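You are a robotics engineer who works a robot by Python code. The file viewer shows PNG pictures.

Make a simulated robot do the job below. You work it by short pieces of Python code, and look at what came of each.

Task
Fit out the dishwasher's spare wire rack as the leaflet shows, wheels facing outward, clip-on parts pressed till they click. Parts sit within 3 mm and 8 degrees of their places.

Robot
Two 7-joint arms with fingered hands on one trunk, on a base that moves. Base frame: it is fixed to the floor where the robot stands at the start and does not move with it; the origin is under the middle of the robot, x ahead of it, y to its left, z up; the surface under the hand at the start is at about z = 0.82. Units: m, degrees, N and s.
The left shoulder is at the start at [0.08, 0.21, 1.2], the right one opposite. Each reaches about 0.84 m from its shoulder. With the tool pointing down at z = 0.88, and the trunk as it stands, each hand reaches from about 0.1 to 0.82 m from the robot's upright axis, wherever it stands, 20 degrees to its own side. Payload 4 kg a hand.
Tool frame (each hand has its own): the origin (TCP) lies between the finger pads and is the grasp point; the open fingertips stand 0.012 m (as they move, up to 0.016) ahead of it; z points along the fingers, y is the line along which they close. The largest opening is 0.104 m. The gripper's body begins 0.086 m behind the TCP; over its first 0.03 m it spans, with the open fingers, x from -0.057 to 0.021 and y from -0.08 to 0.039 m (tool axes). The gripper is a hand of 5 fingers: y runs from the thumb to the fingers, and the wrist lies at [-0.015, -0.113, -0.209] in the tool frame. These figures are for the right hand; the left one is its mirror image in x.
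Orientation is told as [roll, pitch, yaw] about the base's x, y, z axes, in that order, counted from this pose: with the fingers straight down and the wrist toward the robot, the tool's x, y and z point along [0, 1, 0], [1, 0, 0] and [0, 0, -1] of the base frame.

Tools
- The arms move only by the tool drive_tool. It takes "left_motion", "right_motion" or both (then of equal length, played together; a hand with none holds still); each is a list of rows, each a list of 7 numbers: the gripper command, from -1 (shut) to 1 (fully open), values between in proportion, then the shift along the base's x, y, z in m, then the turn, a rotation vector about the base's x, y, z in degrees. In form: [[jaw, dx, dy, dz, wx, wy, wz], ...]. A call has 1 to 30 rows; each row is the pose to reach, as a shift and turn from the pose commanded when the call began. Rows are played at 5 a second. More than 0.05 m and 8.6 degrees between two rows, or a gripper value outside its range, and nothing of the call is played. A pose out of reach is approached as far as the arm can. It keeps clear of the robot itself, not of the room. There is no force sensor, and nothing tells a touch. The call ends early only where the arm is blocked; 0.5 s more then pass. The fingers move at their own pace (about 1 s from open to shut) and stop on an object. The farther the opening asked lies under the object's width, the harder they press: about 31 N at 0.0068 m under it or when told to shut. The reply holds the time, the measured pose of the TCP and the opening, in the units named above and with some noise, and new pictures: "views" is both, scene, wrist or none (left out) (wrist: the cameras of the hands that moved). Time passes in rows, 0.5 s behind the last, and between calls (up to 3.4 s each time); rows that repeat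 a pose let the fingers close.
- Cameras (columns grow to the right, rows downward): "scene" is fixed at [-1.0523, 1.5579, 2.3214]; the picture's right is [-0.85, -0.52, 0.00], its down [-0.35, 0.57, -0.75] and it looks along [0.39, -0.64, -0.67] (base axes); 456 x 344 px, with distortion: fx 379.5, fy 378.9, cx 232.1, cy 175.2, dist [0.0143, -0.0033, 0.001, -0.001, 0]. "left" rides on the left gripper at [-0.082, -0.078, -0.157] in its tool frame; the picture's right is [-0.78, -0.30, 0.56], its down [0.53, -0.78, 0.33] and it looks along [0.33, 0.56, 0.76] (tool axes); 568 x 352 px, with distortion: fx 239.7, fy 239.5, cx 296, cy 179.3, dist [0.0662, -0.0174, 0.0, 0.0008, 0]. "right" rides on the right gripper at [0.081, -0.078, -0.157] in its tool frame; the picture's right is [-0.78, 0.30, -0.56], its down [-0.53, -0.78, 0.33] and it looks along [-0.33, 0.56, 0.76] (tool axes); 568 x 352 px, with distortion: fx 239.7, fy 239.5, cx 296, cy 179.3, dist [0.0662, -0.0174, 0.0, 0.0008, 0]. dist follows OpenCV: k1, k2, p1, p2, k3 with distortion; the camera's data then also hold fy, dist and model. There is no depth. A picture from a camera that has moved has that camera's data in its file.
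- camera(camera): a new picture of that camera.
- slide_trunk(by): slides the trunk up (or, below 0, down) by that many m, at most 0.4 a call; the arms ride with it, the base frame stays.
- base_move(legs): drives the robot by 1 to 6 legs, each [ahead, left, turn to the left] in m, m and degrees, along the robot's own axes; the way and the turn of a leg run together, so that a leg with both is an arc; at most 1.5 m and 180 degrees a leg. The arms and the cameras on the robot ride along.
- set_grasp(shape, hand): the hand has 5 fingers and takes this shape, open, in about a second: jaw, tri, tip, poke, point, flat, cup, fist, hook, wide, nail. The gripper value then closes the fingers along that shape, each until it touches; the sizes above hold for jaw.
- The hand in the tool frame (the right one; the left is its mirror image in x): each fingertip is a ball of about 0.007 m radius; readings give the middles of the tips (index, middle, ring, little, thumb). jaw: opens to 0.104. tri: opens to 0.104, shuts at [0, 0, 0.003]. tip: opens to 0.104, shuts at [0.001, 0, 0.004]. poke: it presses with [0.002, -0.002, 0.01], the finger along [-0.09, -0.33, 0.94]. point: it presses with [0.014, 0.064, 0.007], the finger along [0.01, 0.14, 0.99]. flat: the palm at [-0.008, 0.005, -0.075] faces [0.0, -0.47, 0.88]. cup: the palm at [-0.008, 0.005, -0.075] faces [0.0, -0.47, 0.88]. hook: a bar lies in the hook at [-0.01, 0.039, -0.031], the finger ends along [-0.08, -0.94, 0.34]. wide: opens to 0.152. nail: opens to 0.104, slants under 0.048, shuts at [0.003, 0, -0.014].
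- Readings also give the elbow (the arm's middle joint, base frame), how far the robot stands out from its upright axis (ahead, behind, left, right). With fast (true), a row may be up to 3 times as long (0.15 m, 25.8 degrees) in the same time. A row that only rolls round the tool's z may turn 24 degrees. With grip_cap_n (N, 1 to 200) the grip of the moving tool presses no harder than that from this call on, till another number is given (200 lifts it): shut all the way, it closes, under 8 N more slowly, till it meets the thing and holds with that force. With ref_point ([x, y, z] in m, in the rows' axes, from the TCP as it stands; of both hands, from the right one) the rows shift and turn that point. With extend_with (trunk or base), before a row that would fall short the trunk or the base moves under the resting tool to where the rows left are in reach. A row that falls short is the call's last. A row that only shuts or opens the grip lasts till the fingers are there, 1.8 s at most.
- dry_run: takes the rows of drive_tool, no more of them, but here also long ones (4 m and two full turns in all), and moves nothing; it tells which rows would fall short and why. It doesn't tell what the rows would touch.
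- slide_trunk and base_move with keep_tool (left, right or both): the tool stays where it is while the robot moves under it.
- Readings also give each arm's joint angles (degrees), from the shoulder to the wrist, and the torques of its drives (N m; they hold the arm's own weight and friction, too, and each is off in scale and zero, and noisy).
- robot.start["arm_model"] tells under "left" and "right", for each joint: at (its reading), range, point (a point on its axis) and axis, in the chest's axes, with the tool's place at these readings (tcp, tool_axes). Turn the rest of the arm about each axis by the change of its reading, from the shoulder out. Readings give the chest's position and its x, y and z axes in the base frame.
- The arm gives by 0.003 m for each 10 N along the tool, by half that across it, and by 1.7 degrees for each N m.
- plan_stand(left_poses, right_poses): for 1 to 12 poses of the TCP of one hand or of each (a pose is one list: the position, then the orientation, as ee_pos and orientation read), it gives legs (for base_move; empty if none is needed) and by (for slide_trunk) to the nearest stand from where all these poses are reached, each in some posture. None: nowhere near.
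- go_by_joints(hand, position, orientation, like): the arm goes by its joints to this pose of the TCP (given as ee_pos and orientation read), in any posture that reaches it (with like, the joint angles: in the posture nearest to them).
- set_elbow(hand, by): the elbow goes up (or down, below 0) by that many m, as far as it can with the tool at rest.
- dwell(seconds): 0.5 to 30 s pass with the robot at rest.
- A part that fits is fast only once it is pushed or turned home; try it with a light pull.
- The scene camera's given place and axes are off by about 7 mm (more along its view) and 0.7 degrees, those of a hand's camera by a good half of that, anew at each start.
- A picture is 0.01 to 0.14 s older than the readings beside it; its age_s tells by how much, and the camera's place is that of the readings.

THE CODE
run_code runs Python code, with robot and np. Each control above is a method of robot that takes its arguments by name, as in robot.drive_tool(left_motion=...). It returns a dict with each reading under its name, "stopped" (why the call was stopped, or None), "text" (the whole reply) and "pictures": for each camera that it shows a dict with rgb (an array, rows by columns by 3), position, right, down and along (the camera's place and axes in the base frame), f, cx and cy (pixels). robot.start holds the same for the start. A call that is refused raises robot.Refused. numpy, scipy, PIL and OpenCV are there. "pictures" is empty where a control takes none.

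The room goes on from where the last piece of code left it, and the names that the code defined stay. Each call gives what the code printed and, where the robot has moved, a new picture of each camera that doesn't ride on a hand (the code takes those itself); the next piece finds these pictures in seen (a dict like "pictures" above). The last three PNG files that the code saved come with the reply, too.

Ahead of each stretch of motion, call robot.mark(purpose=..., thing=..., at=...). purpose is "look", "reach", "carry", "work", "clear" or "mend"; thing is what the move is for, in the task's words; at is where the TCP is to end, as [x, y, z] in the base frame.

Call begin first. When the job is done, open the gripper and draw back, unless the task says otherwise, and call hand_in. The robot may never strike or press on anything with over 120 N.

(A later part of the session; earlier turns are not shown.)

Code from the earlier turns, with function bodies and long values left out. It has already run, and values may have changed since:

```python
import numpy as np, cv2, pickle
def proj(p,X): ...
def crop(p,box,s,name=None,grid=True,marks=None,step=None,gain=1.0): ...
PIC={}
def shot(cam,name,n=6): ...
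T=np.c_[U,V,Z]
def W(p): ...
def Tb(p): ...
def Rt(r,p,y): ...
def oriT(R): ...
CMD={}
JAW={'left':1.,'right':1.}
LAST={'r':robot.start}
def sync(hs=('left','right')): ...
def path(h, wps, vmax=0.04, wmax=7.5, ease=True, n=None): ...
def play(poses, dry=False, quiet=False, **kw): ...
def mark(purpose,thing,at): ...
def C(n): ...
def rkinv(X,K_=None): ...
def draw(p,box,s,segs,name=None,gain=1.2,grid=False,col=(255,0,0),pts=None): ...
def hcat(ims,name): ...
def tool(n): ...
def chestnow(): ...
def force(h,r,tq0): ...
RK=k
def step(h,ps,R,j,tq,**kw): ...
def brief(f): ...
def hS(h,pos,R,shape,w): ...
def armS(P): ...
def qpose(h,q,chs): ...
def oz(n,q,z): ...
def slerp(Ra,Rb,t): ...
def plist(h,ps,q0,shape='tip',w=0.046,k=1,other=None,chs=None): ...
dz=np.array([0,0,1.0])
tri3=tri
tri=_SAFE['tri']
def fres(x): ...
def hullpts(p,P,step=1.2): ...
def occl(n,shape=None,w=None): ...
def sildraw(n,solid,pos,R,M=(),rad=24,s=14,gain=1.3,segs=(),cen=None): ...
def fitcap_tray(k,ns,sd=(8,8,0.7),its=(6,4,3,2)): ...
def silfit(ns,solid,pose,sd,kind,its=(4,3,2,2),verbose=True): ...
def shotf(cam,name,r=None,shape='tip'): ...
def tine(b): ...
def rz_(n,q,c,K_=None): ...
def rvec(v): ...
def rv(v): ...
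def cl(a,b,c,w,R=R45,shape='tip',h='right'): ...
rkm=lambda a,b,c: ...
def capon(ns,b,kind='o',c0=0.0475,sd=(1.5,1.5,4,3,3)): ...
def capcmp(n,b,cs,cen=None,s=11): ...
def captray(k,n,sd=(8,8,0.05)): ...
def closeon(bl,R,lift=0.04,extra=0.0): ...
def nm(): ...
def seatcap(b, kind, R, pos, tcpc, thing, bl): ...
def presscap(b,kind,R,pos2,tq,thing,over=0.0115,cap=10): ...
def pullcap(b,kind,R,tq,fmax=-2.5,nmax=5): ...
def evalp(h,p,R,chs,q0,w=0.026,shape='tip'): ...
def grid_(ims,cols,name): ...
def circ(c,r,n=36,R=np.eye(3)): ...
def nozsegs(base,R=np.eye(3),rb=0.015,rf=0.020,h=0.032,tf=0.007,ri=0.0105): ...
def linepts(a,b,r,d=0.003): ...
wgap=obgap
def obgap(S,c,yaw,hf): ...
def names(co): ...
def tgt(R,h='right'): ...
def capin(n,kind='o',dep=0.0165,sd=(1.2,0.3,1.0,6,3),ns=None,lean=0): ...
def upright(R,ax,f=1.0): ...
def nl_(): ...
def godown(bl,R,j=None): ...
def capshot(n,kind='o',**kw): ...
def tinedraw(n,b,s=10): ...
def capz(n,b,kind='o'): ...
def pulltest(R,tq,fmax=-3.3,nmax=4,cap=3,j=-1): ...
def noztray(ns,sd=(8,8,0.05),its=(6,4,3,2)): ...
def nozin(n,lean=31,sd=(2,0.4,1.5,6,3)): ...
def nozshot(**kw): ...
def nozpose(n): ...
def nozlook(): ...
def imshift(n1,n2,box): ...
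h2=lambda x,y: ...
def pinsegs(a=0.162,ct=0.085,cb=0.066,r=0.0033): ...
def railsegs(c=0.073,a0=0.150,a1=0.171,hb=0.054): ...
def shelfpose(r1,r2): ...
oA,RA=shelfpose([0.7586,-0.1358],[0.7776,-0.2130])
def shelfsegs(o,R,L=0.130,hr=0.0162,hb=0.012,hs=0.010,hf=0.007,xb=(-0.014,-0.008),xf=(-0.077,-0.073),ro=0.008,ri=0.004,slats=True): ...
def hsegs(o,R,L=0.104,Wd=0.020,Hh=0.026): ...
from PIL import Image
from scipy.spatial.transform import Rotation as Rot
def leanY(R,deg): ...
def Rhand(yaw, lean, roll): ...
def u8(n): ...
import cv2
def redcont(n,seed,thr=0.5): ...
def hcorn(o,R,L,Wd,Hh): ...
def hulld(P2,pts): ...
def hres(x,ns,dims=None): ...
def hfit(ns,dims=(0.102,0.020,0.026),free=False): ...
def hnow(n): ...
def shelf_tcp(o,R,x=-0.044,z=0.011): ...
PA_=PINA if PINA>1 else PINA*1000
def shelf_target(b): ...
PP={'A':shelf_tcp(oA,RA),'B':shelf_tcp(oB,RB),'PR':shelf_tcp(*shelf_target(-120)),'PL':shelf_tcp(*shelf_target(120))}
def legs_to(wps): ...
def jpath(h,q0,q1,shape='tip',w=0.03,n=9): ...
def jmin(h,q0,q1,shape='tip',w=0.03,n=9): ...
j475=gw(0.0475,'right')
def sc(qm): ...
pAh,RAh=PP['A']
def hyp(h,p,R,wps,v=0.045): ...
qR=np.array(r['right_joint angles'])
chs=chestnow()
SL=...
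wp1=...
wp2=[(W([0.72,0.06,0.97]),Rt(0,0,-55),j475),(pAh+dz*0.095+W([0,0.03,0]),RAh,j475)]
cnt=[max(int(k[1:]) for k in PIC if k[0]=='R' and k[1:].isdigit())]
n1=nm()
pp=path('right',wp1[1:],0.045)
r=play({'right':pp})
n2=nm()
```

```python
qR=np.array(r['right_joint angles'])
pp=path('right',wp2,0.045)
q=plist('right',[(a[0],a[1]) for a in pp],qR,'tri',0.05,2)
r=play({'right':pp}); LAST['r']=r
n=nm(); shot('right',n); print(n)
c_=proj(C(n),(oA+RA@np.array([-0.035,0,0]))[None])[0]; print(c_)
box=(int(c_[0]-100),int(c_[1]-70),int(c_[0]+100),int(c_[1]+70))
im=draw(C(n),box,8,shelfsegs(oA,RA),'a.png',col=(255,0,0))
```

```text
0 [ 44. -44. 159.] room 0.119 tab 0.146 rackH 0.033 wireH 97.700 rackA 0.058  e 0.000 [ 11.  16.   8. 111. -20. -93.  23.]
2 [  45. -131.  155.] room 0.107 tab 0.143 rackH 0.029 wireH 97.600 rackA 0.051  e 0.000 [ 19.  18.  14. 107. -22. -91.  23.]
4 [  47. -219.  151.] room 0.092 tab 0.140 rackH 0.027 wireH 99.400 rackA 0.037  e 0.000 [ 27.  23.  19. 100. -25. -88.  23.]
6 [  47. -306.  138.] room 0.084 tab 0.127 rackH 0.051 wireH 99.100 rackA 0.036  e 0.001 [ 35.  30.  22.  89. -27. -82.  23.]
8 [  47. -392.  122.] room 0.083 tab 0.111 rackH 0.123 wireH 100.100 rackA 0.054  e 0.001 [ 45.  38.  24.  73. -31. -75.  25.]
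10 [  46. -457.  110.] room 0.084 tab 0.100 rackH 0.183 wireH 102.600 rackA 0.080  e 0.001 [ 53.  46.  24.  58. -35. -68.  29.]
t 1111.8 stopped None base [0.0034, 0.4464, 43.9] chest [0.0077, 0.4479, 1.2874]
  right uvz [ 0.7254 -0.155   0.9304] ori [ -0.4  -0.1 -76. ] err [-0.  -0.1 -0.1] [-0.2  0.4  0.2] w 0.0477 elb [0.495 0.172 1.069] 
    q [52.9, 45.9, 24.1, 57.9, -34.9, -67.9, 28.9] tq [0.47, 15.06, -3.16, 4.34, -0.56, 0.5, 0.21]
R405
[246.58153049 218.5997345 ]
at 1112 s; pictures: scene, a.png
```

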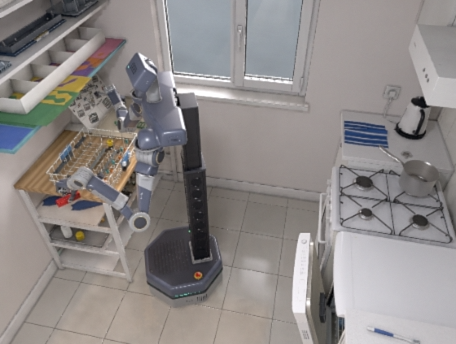

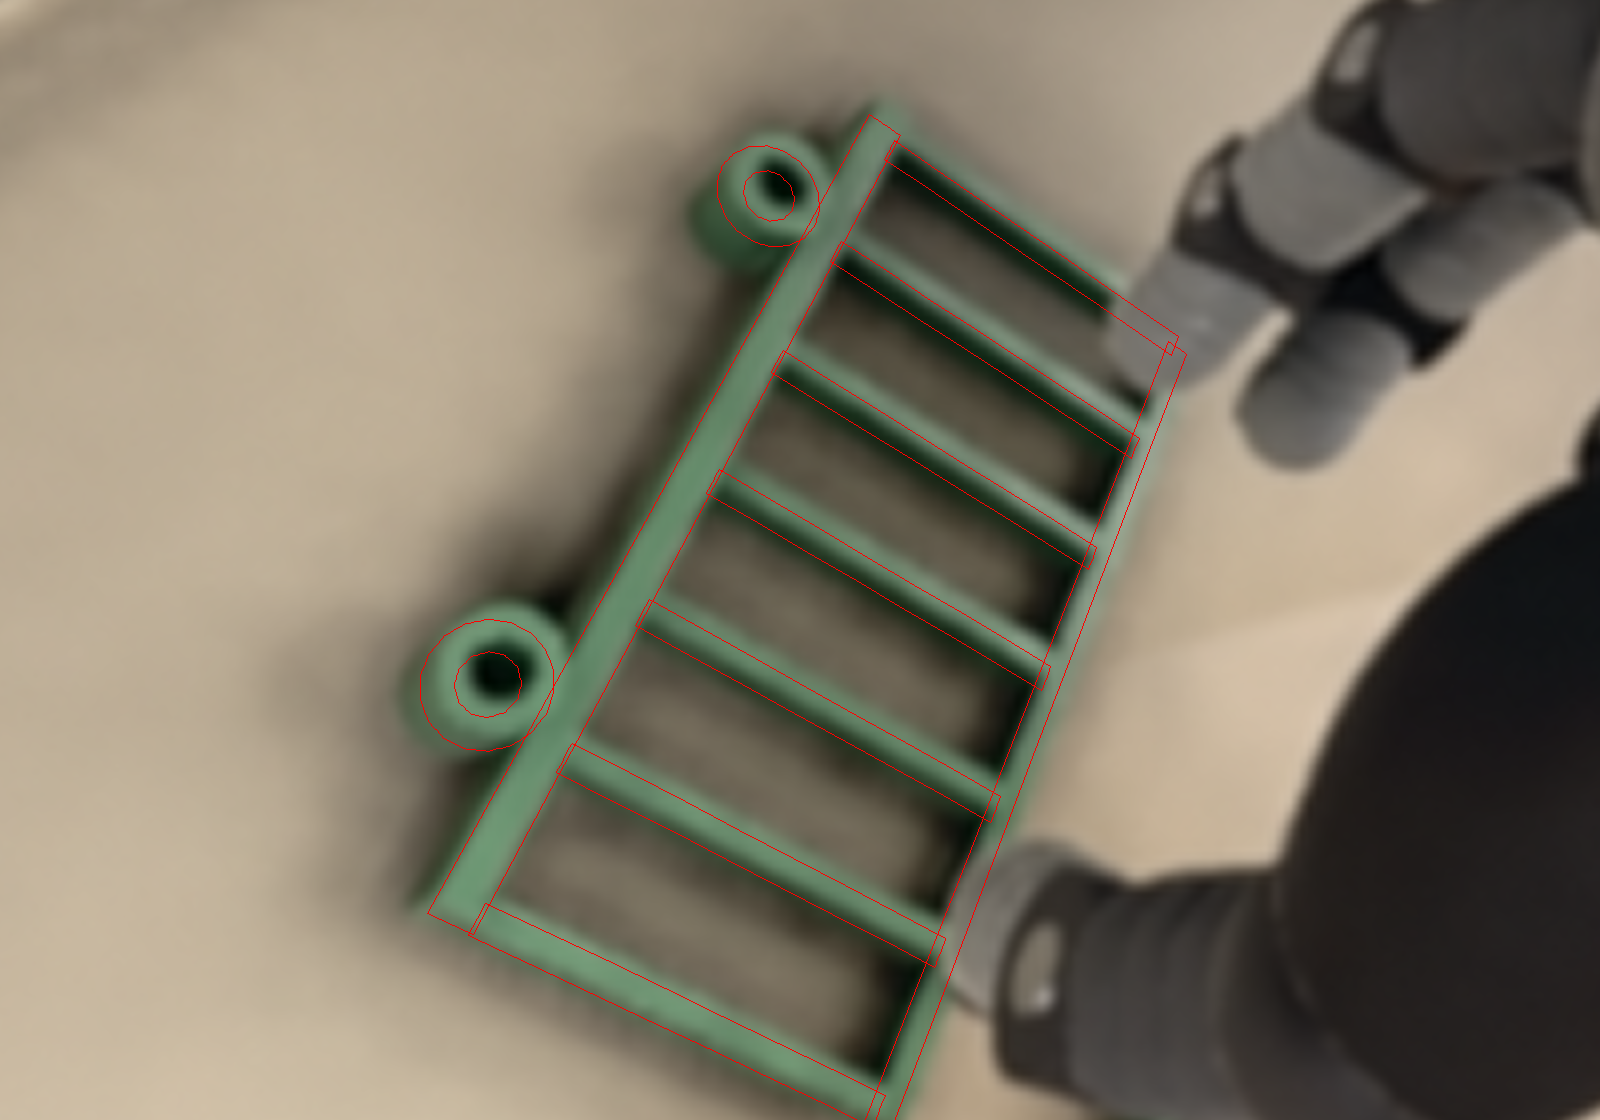

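```python
def ringc(n,X,rad=0.0058,nrm=None,verbose=False):
    """centre (px) of the dark hole near 3D point X in picture n"""
    c=C(n); q=proj(c,X[None])[0]; d=np.linalg.norm(X-c['position']); rp=rad*240/d*1.1
    im=PIC[n]['rgb'].astype(np.float32)[...,1]; s=8
    for it in range(4):
        x0,y0=int(q[0])-14,int(q[1])-14
        sub=cv2.resize(im[y0:y0+29,x0:x0+29],None,fx=s,fy=s,interpolation=cv2.INTER_CUBIC)
        yy,xx=np.mgrid[:29*s,:29*s]; xx=(xx+0.5)/s-0.5+x0; yy=(yy+0.5)/s-0.5+y0
        m=np.hypot(xx-q[0],yy-q[1])<rp
        hi=np.percentile(sub[m],85); lo=sub[m].min()
        w=(sub<hi-(hi-lo)*0.4)&m
        q=np.array([xx[w].mean(),yy[w].mean()])
    if verbose: print(n,'hole px',q.round(2),'dia mm',round(2*np.sqrt(w.sum()/np.pi)/s*d/240*1000,1))
    return q
brief(shelfpose)
def shelf_on_tray(n,o,R):
    P=[oz(n,ringc(n,o+R@np.array([0,s*0.04,0.016]),verbose=True),0.8405) for s in (1,-1)]
    return P
P=shelf_on_tray('R405',oA+W([-0.001,-0.0015,0]),RA); print(P)
```

```text
shelfpose : np array|self r1 call1 =>r1; np array|self r2 call1 =>r2; np r_ r1, r2 - 0 build_tu [] =>y, y; np linalg norm|self y call1 /= =>y; np cross|self y build_li (0, 0, 1.0) list_ext call2 =>x; W np r_ r1, r2 + 2 / 0.8245 build_tu [] call1 T np c_ x, y build_li (0, 0, 1.0) list_ext build_tu [] @ build_tu RET

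R405 hole px [208.21 231.42] dia mm 8.6
R405 hole px [243.29 170.48] dia mm 7.2
[array([ 0.75843482, -0.13781291,  0.8405    ]), array([ 0.77759129, -0.21645495,  0.8405    ])]
at 1112 s; pictures: none, as the robot has not moved
```

```python
oA,RA=shelfpose(P[0][:2],P[1][:2]); print(Tb(oA),oriT(shelf_tcp(oA,RA)[1]))
XG=-0.036
pAh,RAh=shelf_tcp(oA,RA,XG,0.0116)
pp=path('right',[(pAh+dz*0.05,RAh,j475),(pAh+dz*0.018,RAh,j475)],0.03)
r=play({'right':pp}); LAST['r']=r
n=nm(); shot('right',n); print(n)
P=shelf_on_tray(n,oA,RA); print(P,np.linalg.norm(P[0]-P[1]))
def tips_in(n,r,o,R,h='right'):
    t=tool(n); X=t[0]+np.array(r[h+'_fingertips'])[[0,1,4]]@t[1].T
    return ((X-o)@R*1000).round(1).tolist()
o2,R2=shelfpose(P[0][:2],P[1][:2]); print(tips_in(n,r,o2,R2))
for s in (1,-1):
    X=oA+RA@np.array([0,s*0.04,0.016])
    print(tri3.__name__, tri([(C(k),ringc(k,X)) for k in ('R405',n)]))
c_=proj(C(n),(oA+RA@np.array([-0.035,0,0]))[None])[0]; print(c_)
box=(int(c_[0]-110),int(c_[1]-90),int(c_[0]+110),int(c_[1]+100))
im=draw(C(n),box,7,shelfsegs(o2,R2),'a.png',col=(255,0,0))
```

```text
[ 0.76801306 -0.17713393  0.8245    ] [  0.    0.  -76.3]
t 1113.7 stopped None base [0.0034, 0.4464, 43.9] chest [0.008, 0.4475, 1.2874]
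  right uvz [ 0.7337 -0.1865  0.8536] ori [ -0.4  -0.2 -76. ] err [ 0.7 -0.9 -0.5] [-0.3  0.3  0.3] w 0.0477 elb [0.494 0.145 1.078] 
    q [59.2, 49.2, 22.9, 36.5, -38.6, -52.1, 36.2] tq [0.47, 16.15, -2.29, 4.5, -0.46, 0.33, 0.11]
R406
R406 hole px [217.87 256.44] dia mm 9.1
R406 hole px [263.81 167.9 ] dia mm 7.5
[array([ 0.75934105, -0.13557067,  0.8405    ]), array([ 0.77838259, -0.21426749,  0.8405    ])] 0.08096771039242821
[[-27.2, -33.3, 25.6], [-44.9, -33.7, 25.7], [-36.2, 28.8, 26.3]]
tri (array([0.76104601, 0.1250161 , 0.84217741]), [[-1.2, 0.5], [1.7, -0.8]])
tri (array([0.808578  , 0.04404445, 0.82133072]), [[0.0, 0.2], [-0.0, -0.2]])
[271.96548944 230.07139853]
at 1114 s; pictures: scene, a.png
```

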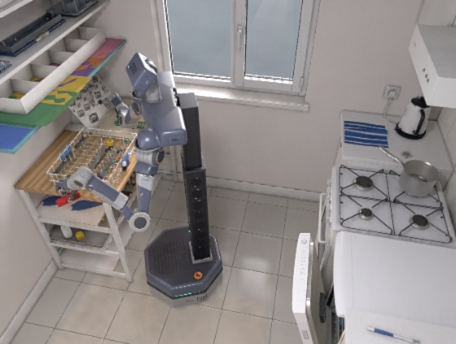

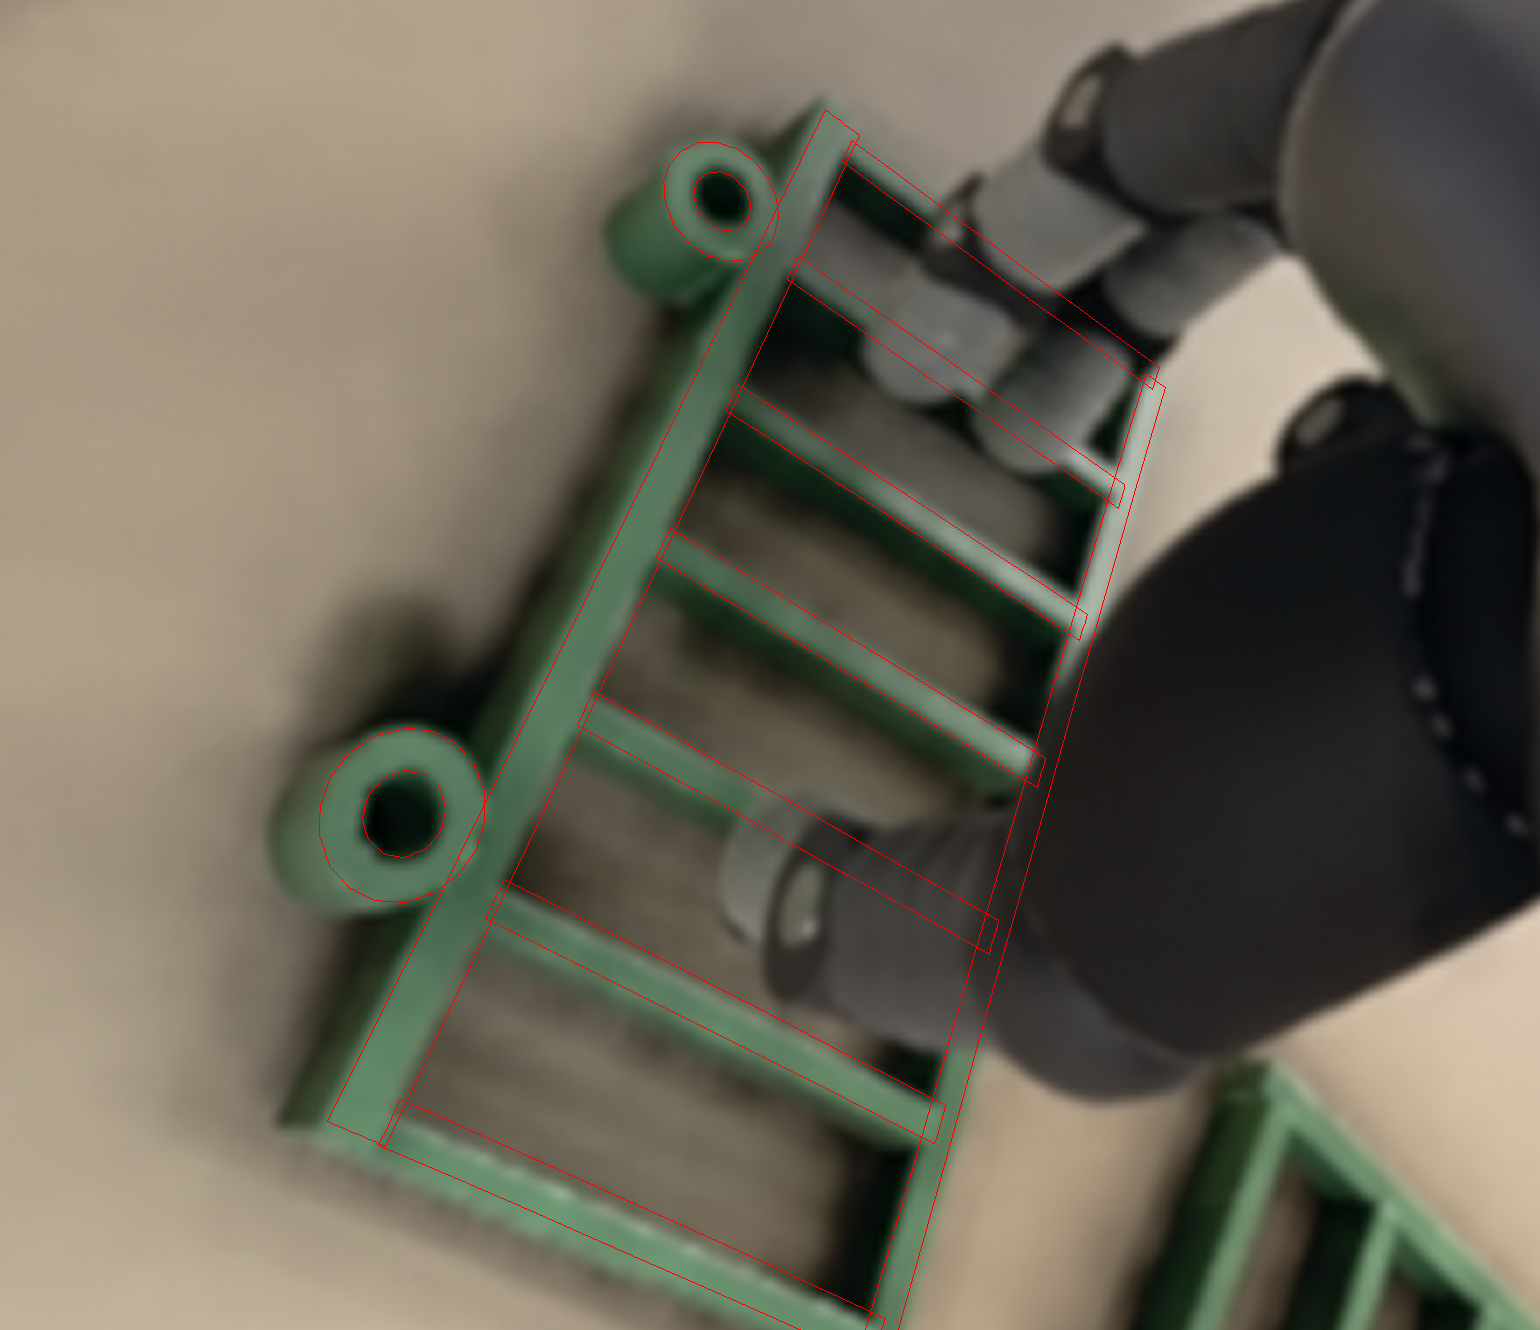

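```python
brief(step); brief(force)
tqR=np.array(r['right_joint torques'])
p1=CMD['right'][0]+RA[:,1]*0.0029
r=step('right',[p1-dz*0.003,p1-dz*0.008,p1-dz*0.012],RAh,j475,tqR)
```

```text
step : play h, ps get_iter p swap build_li swap get_iter for_iter =>p, p; R, j build_tu list_app jump_bac swap =>p; build_ma build_tu 'quiet' True build_ma kw dict_mer call1 =>r; meas h 4 call2 =>m; print 'cmd' rkinv ps -1 [] call1 1000.0 * round|self 1 call1 'act' rkinv m 0 [] call1 1000.0 * round|self 1 call1 'F' force h, r tq call3 Rz RK 'yaw' [] call1 @ round|self 1 call1 'w' r, h '_grip_width' + [] r 'left_grip_width' [] r 'stopped' [] call10 r RET swap swap =>p; reraise

force : jac h, r h '_joint angles' + [] call2 =>J; np array|self r, h '_joint torques' + [] call1 np array|self tq0 call1 - =>d; np array|self build_li (1, 1, 1, 1.3, 3, 3, 3) list_ext call1 =>w; Tb np linalg lstsq|self J T w None None build_sl None build_tu [] * d, w * None ('rcond',) call3 0 [] unary_ne call1 round|self 1 call1 RET

cmd [  52.5 -484.9   21.7] act [  52.9 -486.3   21. ] F [-0.1  0.8 -0.4] w 0.0477 0.0129 None
at 1115 s; pictures: scene
```

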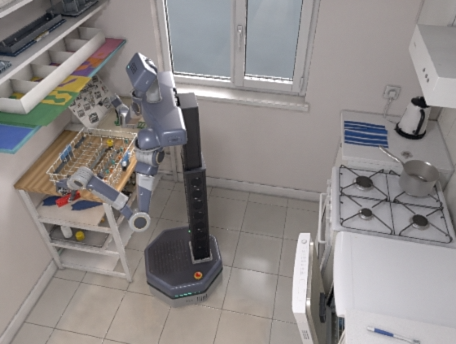

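```python
n=nm(); shot('right',n); print(n)
ZR=0.8425
def shelf_fit2(n,o,R,z=ZR):
    P=[oz(n,ringc(n,o+R@np.array([0,s*0.04,0.016])),z) for s in (1,-1)]
    o2,R2=shelfpose(P[0][:2],P[1][:2]); o2=o2.copy(); o2[2]=z-0.016
    print('spacing %.1f'%(1000*np.linalg.norm(P[0]-P[1])),Tb(o2).round(4),oriT(shelf_tcp(o2,R2)[1]))
    return o2,R2
o2,R2=shelf_fit2(n,o2,R2); print(tips_in(n,r,o2,R2))
boxS=(170,130,400,340)
im=draw(C(n),boxS,7,shelfsegs(o2,R2),'a.png',col=(255,0,0))
```

```text
R407
spacing 79.2 [ 0.7686 -0.1736  0.8265] [  0.    0.  -76.3]
[[-28.3, -32.5, 10.6], [-46.0, -32.8, 10.7], [-37.1, 29.6, 11.3]]
at 1115 s; pictures: a.png
```

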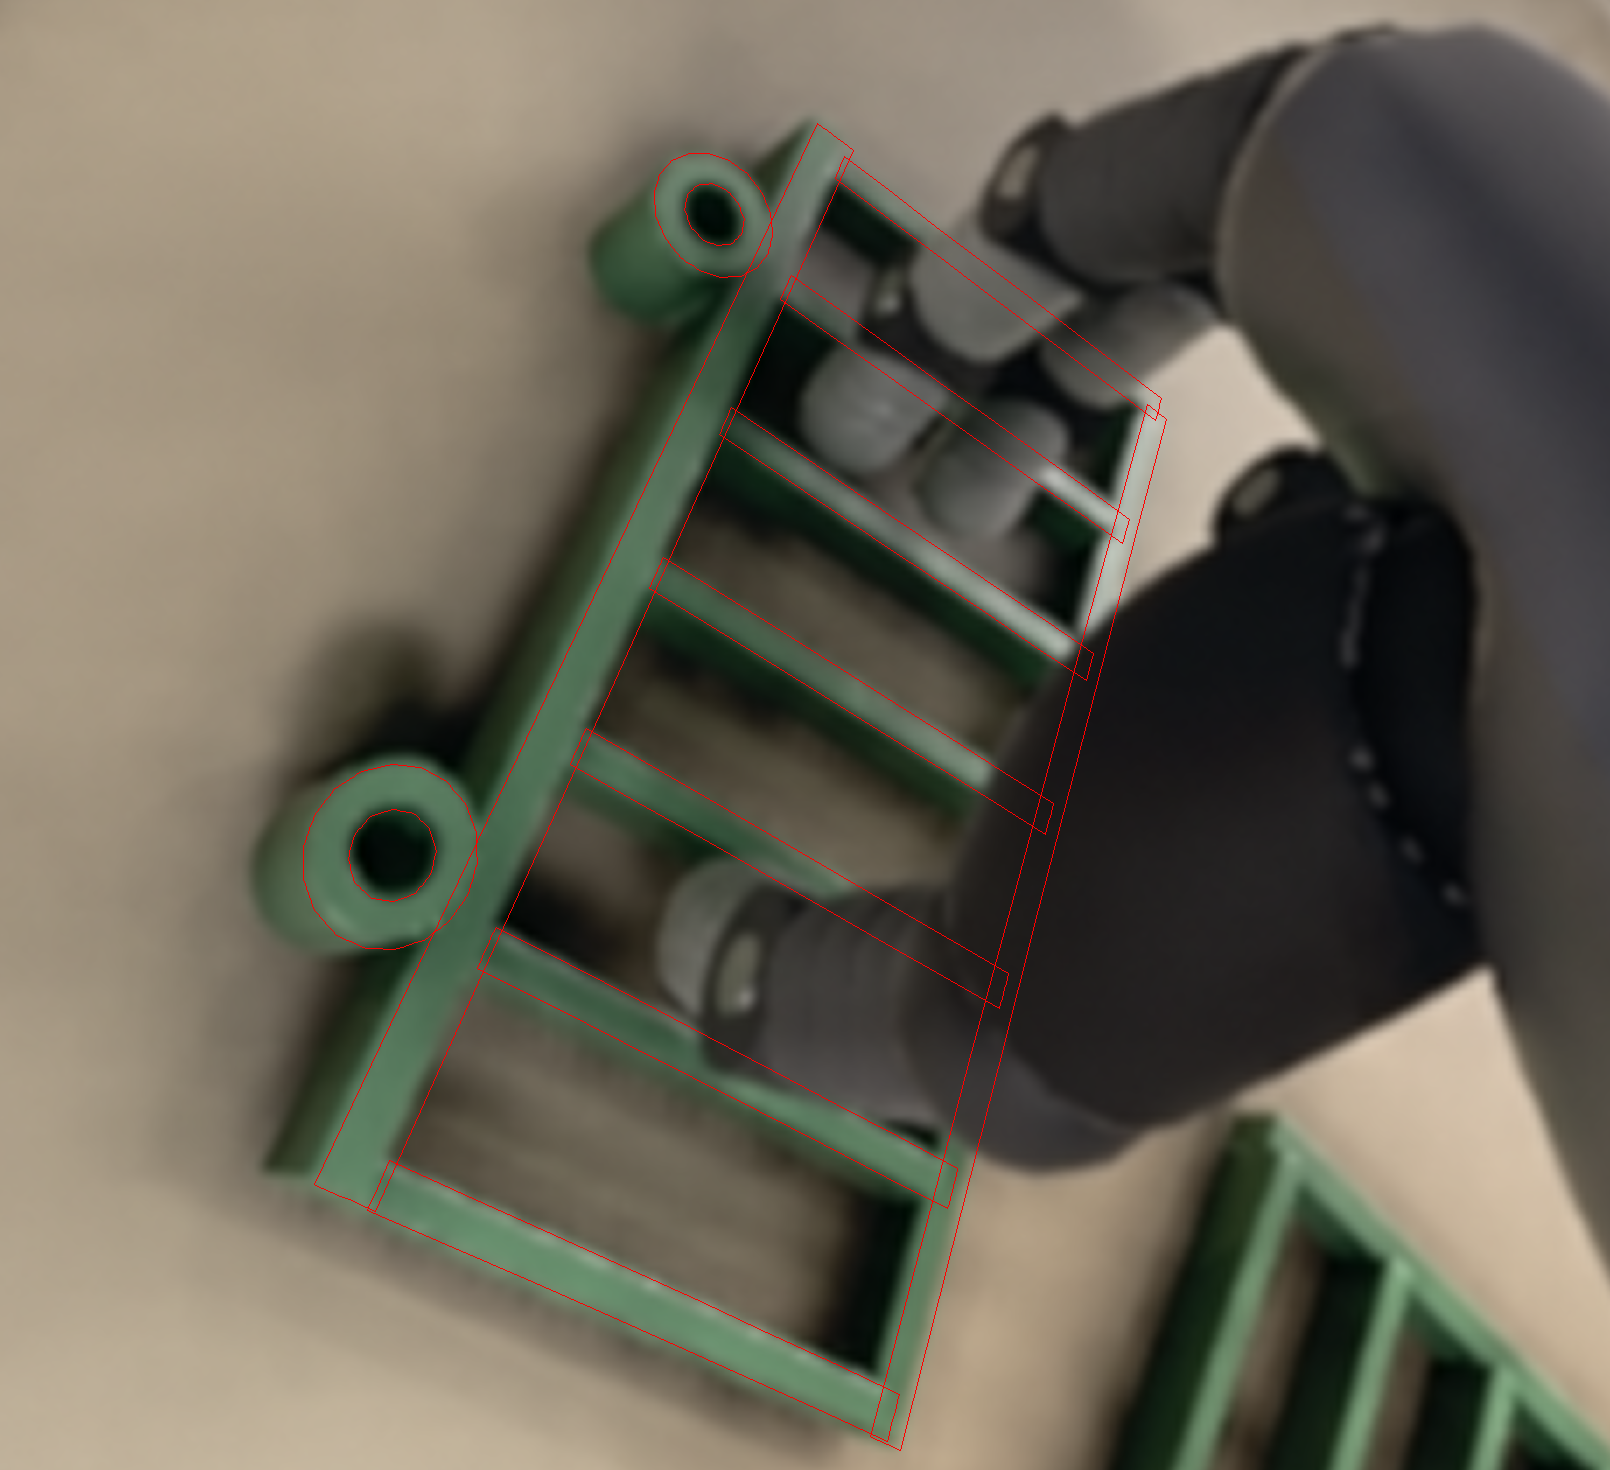

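```python
p1=CMD['right'][0]+RA[:,1]*0.0007
r=step('right',[p1-dz*0.003,p1-dz*0.0052],RAh,j475,tqR)
n=nm(); shot('right',n); print(n)
o2,R2=shelf_fit2(n,o2,R2,0.841); print(tips_in(n,r,o2,R2))
```

```text
cmd [  52.3 -484.2   16.5] act [  52.2 -484.6   18.8] F [-0.1 -0.1  2. ] w 0.0477 0.0129 None
R408
spacing 80.8 [ 0.7672 -0.1747  0.825 ] [  0.    0.  -76.5]
[[-26.9, -30.1, 10.0], [-44.6, -30.7, 11.8], [-35.9, 31.9, 10.5]]
at 1115 s; pictures: scene
```

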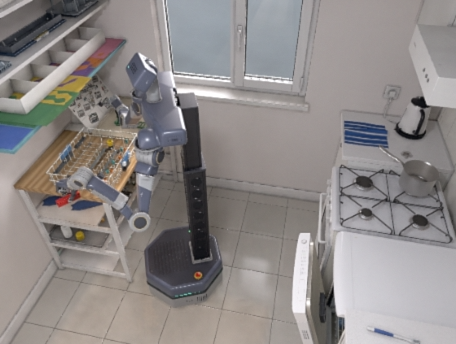

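```python
print(r['right_fingertips'],Tb(np.array(r['right_ee_pos'])),r['right_orientation'])
a=crop(C('R407'),(250,150,370,300),7,grid=False,gain=1.6); b=crop(C(n),(250,150,370,300),7,grid=False,gain=1.6)
hcat([a,b],'a.png')
```

```text
[[0.009, 0.0307, 0.0043], [-0.0087, 0.0312, 0.0027], [-0.0253, -0.0067, -0.055], [-0.0356, -0.0082, -0.0614], [0.0004, -0.0314, 0.0035]] [ 0.7331224  -0.18312507  0.8388    ] [-0.5, -0.2, -56.5]
at 1115 s; pictures: a.png
```

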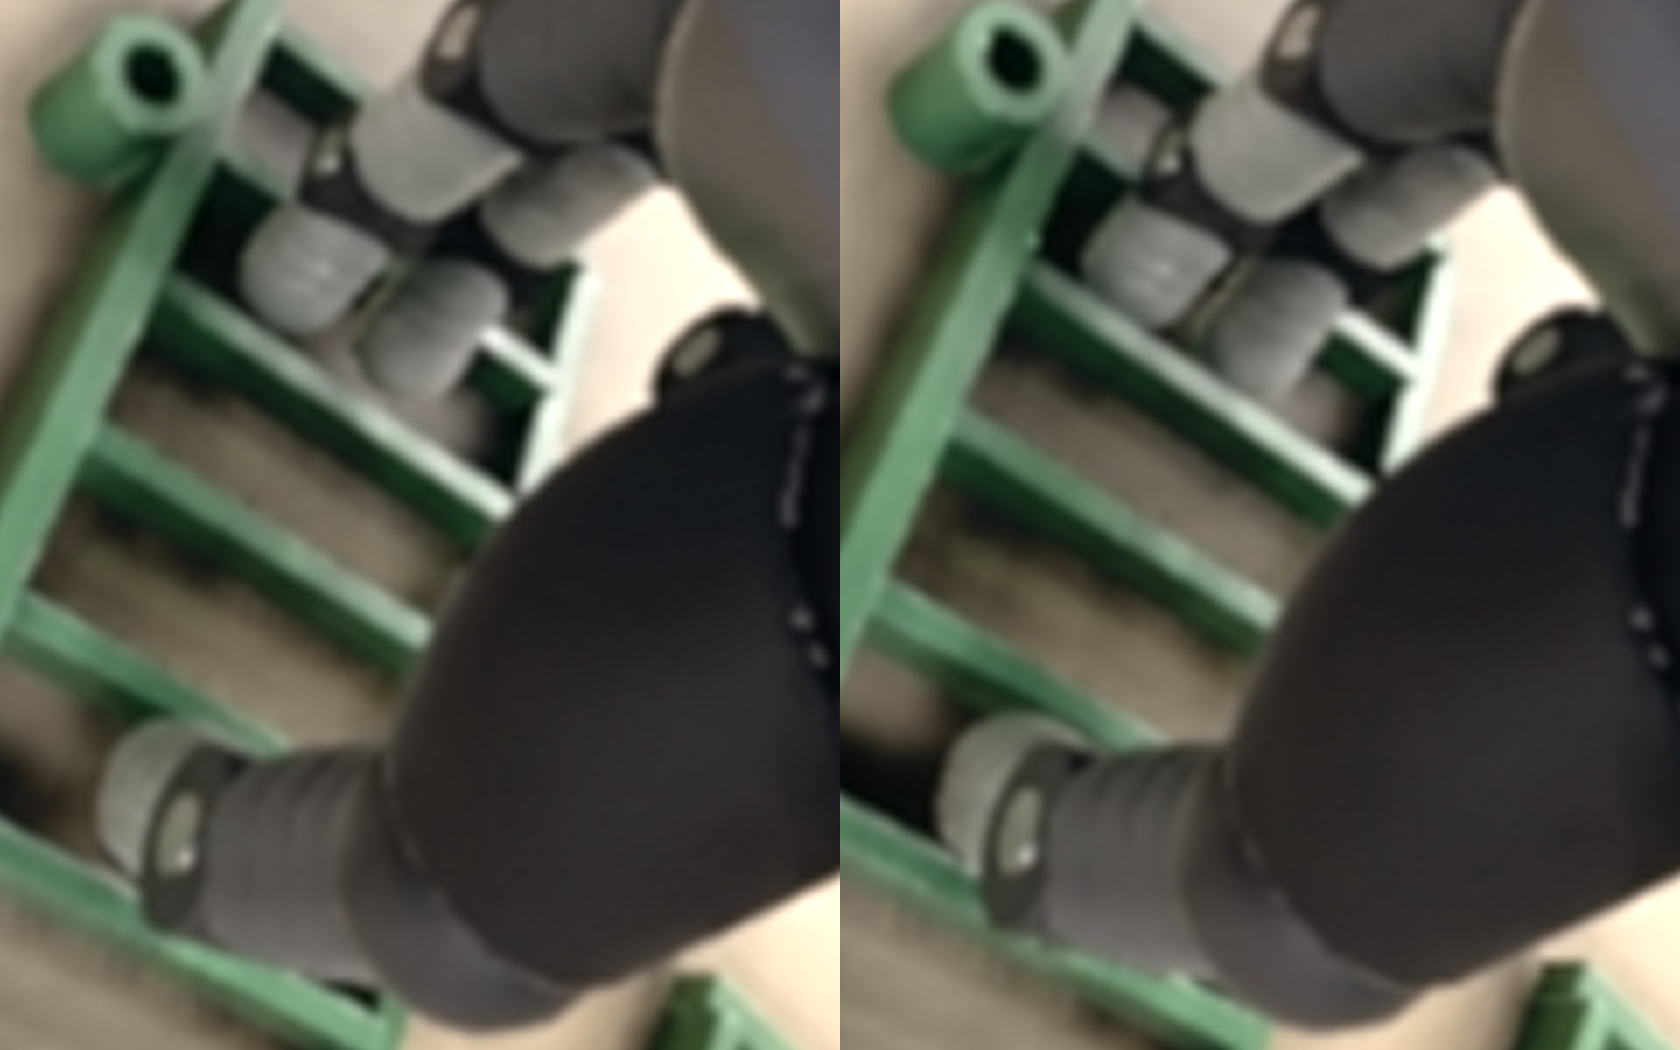

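```python
p1=CMD['right'][0].copy()
r=step('right',[p1,p1],RAh,-1,tqR,grip_cap_n=10)
n=nm(); shot('right',n); print(n, r['right_fingertips'])
o2,R2=shelf_fit2(n,o2,R2,0.842); print(tips_in(n,r,o2,R2))
im=draw(C(n),boxS,7,shelfsegs(o2,R2),'a.png',col=(255,0,0))
```

```text
cmd [  52.3 -484.2   16.5] act [  52.4 -483.6   17.7] F [-0.6  1.   2.4] w 0.0432 0.0129 None
R409 [[0.0077, 0.0282, 0.0044], [-0.0091, 0.0291, 0.0028], [-0.0245, -0.0058, -0.0582], [-0.0359, -0.0078, -0.0636], [0.0001, -0.0292, 0.0024]]
spacing 80.6 [ 0.7672 -0.1725  0.826 ] [  0.    0.  -75.9]
[[-28.5, -28.4, 7.8], [-45.3, -29.3, 9.5], [-35.9, 29.0, 9.6]]
at 1116 s; pictures: scene, a.png
```

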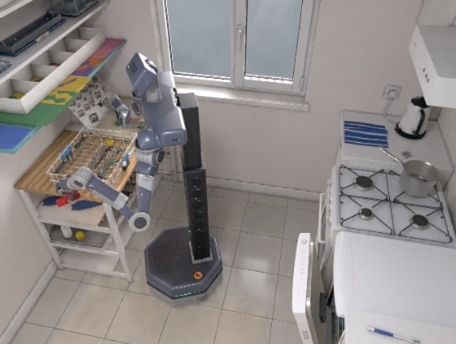

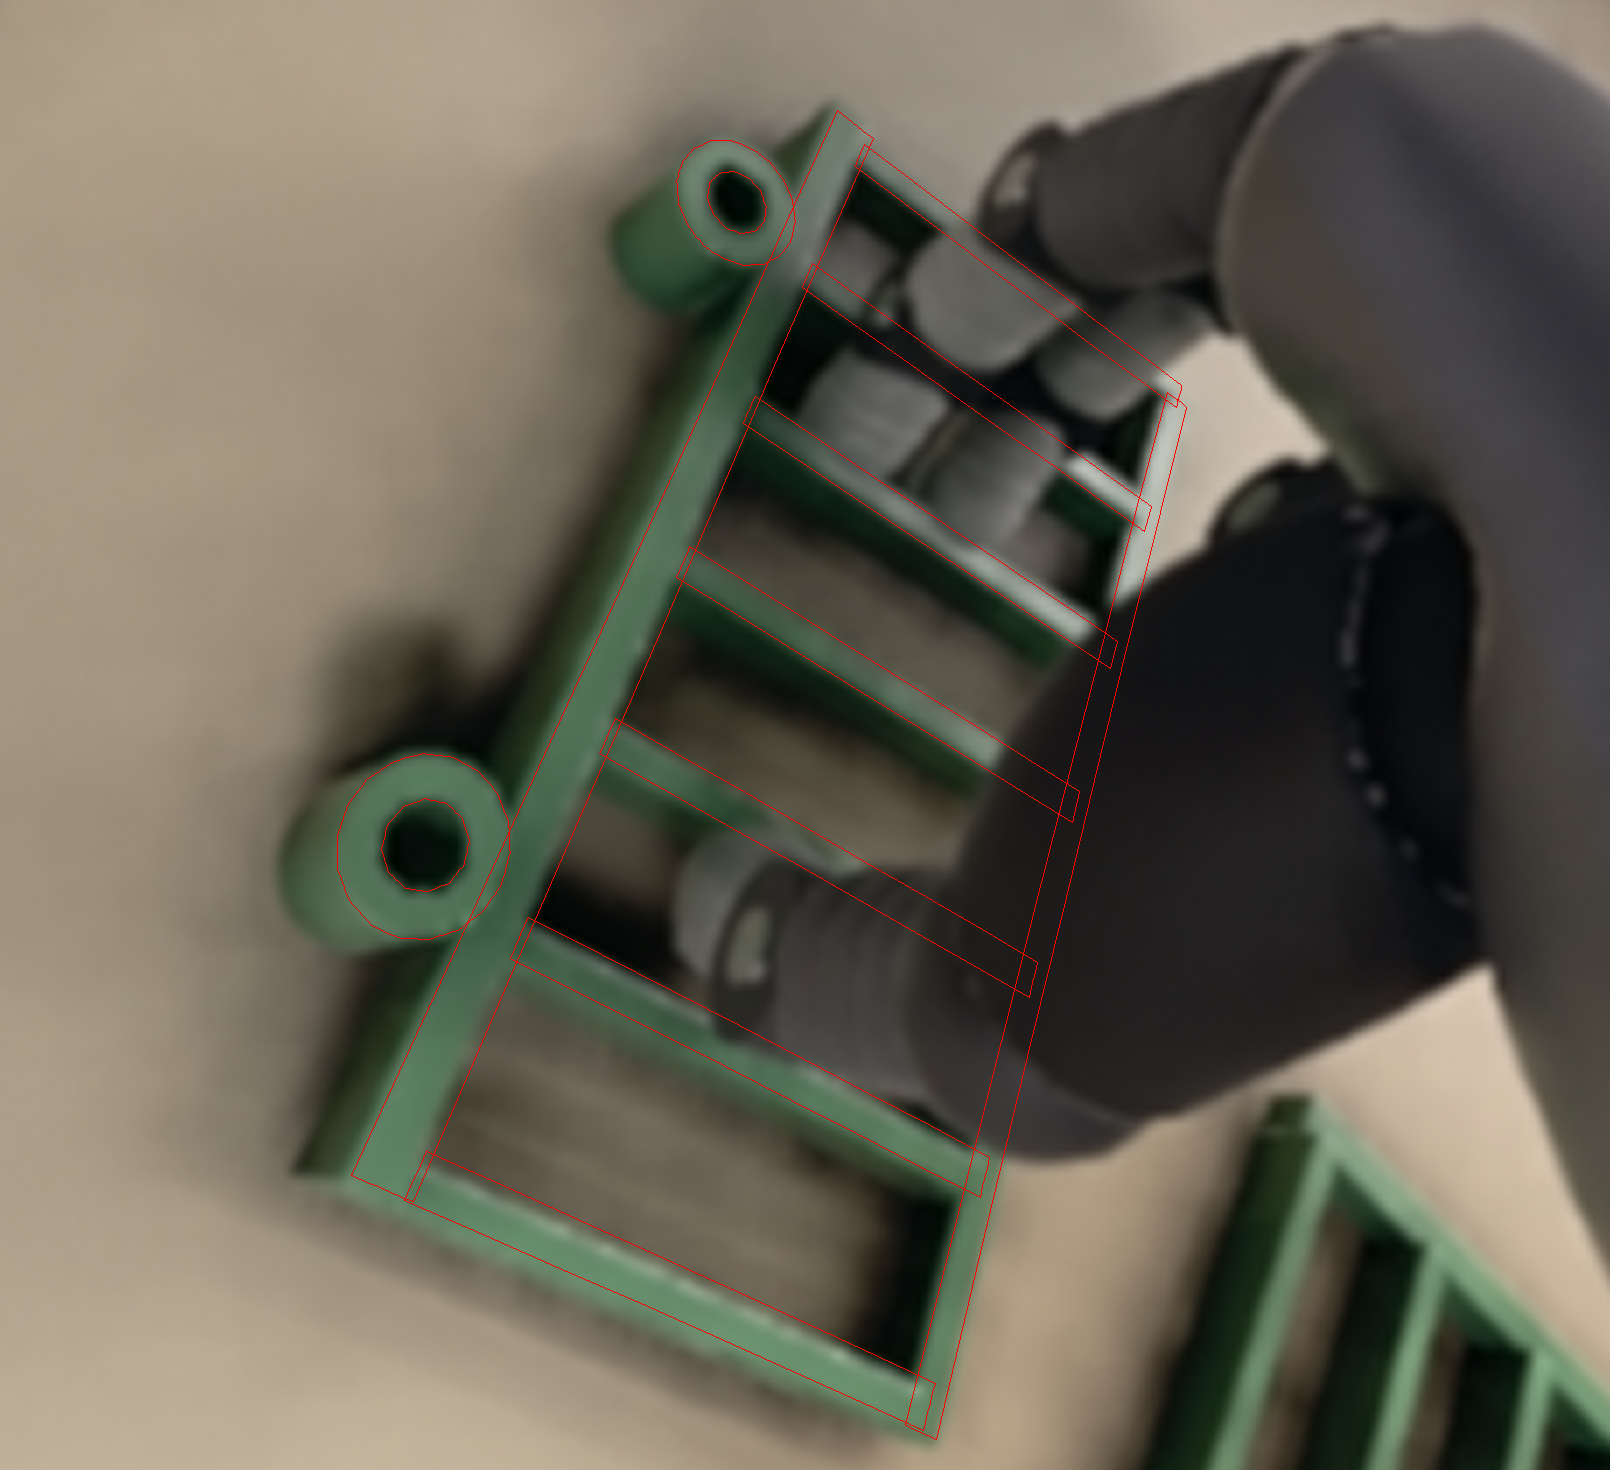

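```python
tS=tool('R409'); SinT=(tS[1].T@(o2-tS[0]),tS[1].T@R2); print(SinT)
mark('carry','cup shelf',PP['PR'][0])
p1=CMD['right'][0].copy()
r=step('right',[p1+dz*0.004,p1+dz*0.010,p1+dz*0.02],RAh,-1,tqR)
n=nm(); shot('right',n); print(n, r['right_fingertips'])
def snow(n):
    t=tool(n); return t[0]+t[1]@SinT[0], t[1]@SinT[1]
o,R=snow(n)
im=draw(C(n),boxS,7,shelfsegs(o,R),'a.png',col=(255,0,0))
for k in ('R409',n):
    o,R=snow(k); print(k,[ringc(k,o+R@np.array([0,s*0.04,0.016])).round(2) for s in (1,-1)])
```

```text
(array([ 0.03614634, -0.00031359,  0.01186948]), array([[ 0.99997102, -0.00262683, -0.00714566],
       [-0.00260445, -0.99999168,  0.00313861],
       [-0.00715385, -0.00311991, -0.99996954]]))
cmd [  52.3 -484.2   36.5] act [  52.3 -484.    35.1] F [-0.3  0.6 -0.2] w 0.0418 0.0129 None
R410 [[0.009, 0.0284, 0.0038], [-0.0091, 0.0291, 0.0028], [-0.0248, -0.0064, -0.0632], [-0.038, -0.0054, -0.0696], [0.0001, -0.0292, 0.0024]]
R409 [array([230.06, 250.68]), array([274.81, 158.25])]
R410 [array([230.5 , 250.88]), array([274.46, 158.42])]
at 1117 s; pictures: scene, a.png
```

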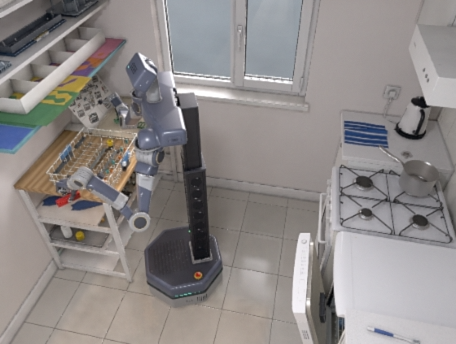

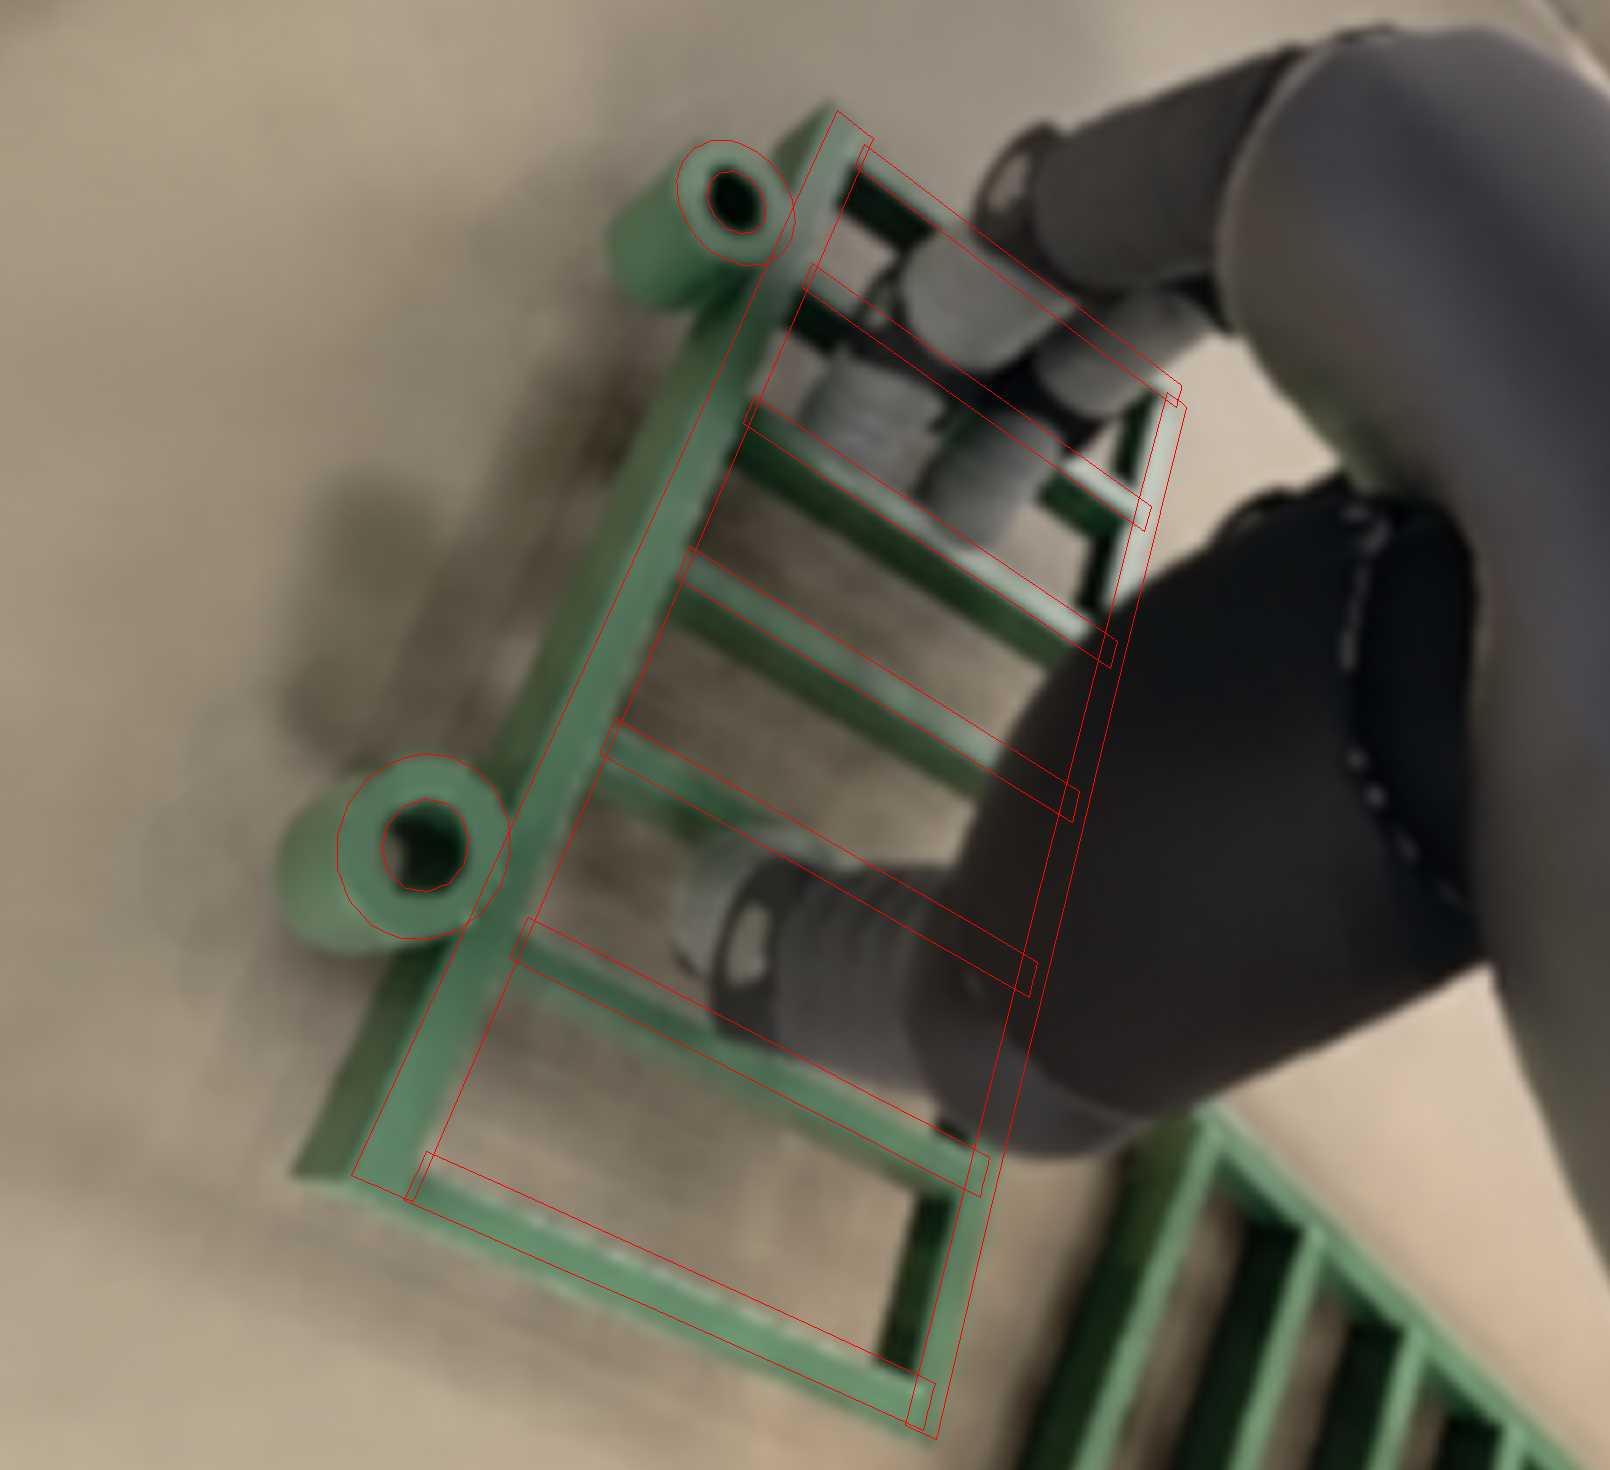

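```python
RRK=lambda: T@Rot.from_euler('z',RK['yaw'],degrees=True).as_matrix()
def tcp_for(o,R):
    Rt_=R@SinT[1].T; return o-Rt_@SinT[0],Rt_
pH1,RP=tcp_for(rkm(PA_-16,-120,112),RRK()); print(Tb(pH1),oriT(RP))
p0=CMD['right'][0]
wps=[(p0+W([0.004,0.04,0.07]),slerp(RAh,RP,0.2),-1),(W([0.76,-0.03,0.968]),slerp(RAh,RP,0.6),-1),(W([0.772,0.12,0.966]),RP,-1),(pH1+dz*0.012+W([0,-0.01,0]),RP,-1),(pH1,RP,-1)]
pp=path('right',wps,0.04)
def shelfpts(p,R):
    o=p+R@SinT[0]; Rs=R@SinT[1]
    X=np.array([o+Rs@np.array([x,y,0.005]) for x in (-0.075,-0.055,-0.035,-0.011) for y in np.linspace(-0.063,0.063,9)]+[o+Rs@np.array([0,y,z]) for y in(-.04,.04) for z in (0.005,0.012)])
    return np.c_[X,np.r_[np.full(36,0.005),np.full(4,0.008)]]
for a in pp: print((rkinv(a[0])*1000).round(0),wgap(shelfpts(a[0],a[1])))
q=plist('right',[(a[0],a[1]) for a in pp],np.array(r['right_joint angles']),'tri',0.045,2)
pF,_=tcp_for(rkm(PA_,-120,73),RRK()); print(wgap(shelfpts(pF,RP)),wgap(hS('right',pF,RP,'tri',0.047)))
pF,_=tcp_for(rkm(PA_,120,73),RRK()); print(wgap(shelfpts(pF,RP)),wgap(hS('right',pF,RP,'tri',0.047)))
```

```text
[0.77746559 0.18336167 0.94454099] [ -0.4  -0.2 -88.5]
[  54. -475.   53.] (np.float64(182.9), 35, [66.0, -218.0, 60.0])
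[  56. -456.   87.] (np.float64(164.9), 35, [69.0, -218.0, 60.0])
[  61. -430.  112.] (np.float64(138.5), 35, [75.0, -218.0, 112.0])
[  69. -395.  125.] (np.float64(103.7), 35, [85.0, -218.0, 112.0])
[  78. -360.  138.] (np.float64(71.1), 35, [97.0, -218.0, 112.0])
[  86. -324.  147.] (np.float64(42.5), 35, [106.0, -218.0, 112.0])
[  90. -286.  147.] (np.float64(20.8), 35, [112.0, -218.0, 112.0])
[  94. -248.  146.] (np.float64(19.6), 38, [130.0, -218.0, 112.0])
[  98. -209.  146.] (np.float64(20.3), 30, [124.0, -218.0, 112.0])
[ 103. -171.  143.] (np.float64(15.0), 36, [139.0, -218.0, 112.0])
[ 107. -134.  137.] (np.float64(20.5), 18, [109.0, -218.0, 112.0])
[ 108. -120.  124.] (np.float64(21.7), 38, [174.0, -80.0, 104.0])
0 [  54. -475.   53.] room 0.130 tab 0.043 rackH 0.157 wireH 90.000 rackA 0.083  e 0.000 [ 56.  47.  23.  45. -37. -58.  35.]
2 [  61. -430.  112.] room 0.072 tab 0.101 rackH 0.159 wireH 91.100 rackA 0.077  e 0.001 [ 48.  45.  23.  60. -38. -71.  37.]
4 [  78. -360.  138.] room 0.040 tab 0.127 rackH 0.097 wireH 80.600 rackA 0.070  e 0.001 [ 39.  43.  21.  68. -42. -82.  45.]
6 [  90. -286.  147.] room 0.026 tab 0.136 rackH 0.039 wireH 73.600 rackA 0.063  e 0.001 [ 30.  41.  19.  73. -45. -91.  53.]
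8 [  98. -209.  146.] room 0.025 tab 0.135 rackH 0.022 wireH 66.700 rackA 0.059  e 0.001 [ 21.  40.  18.  74. -48. -98.  63.]
10 [ 107. -134.  137.] room 0.034 tab 0.126 rackH 0.011 wireH 55.100 rackA 0.060  e 0.001 [  12.   40.   16.   72.  -49. -103.   74.]
11 [ 108. -120.  124.] room 0.047 tab 0.114 rackH -0.001 wireH 51.400 rackA 0.057  e 0.000 [  10.   39.   16.   70.  -49. -103.   76.]
(np.float64(2.9), 39, [174.0, -80.0, 86.0]) (np.float64(30.1), 14, [174.0, -160.0, 104.0])
(np.float64(2.9), 37, [174.0, 80.0, 86.0]) (np.float64(30.0), 14, [174.0, 80.0, 104.0])
at 1117 s; pictures: none, as the robot has not moved
```

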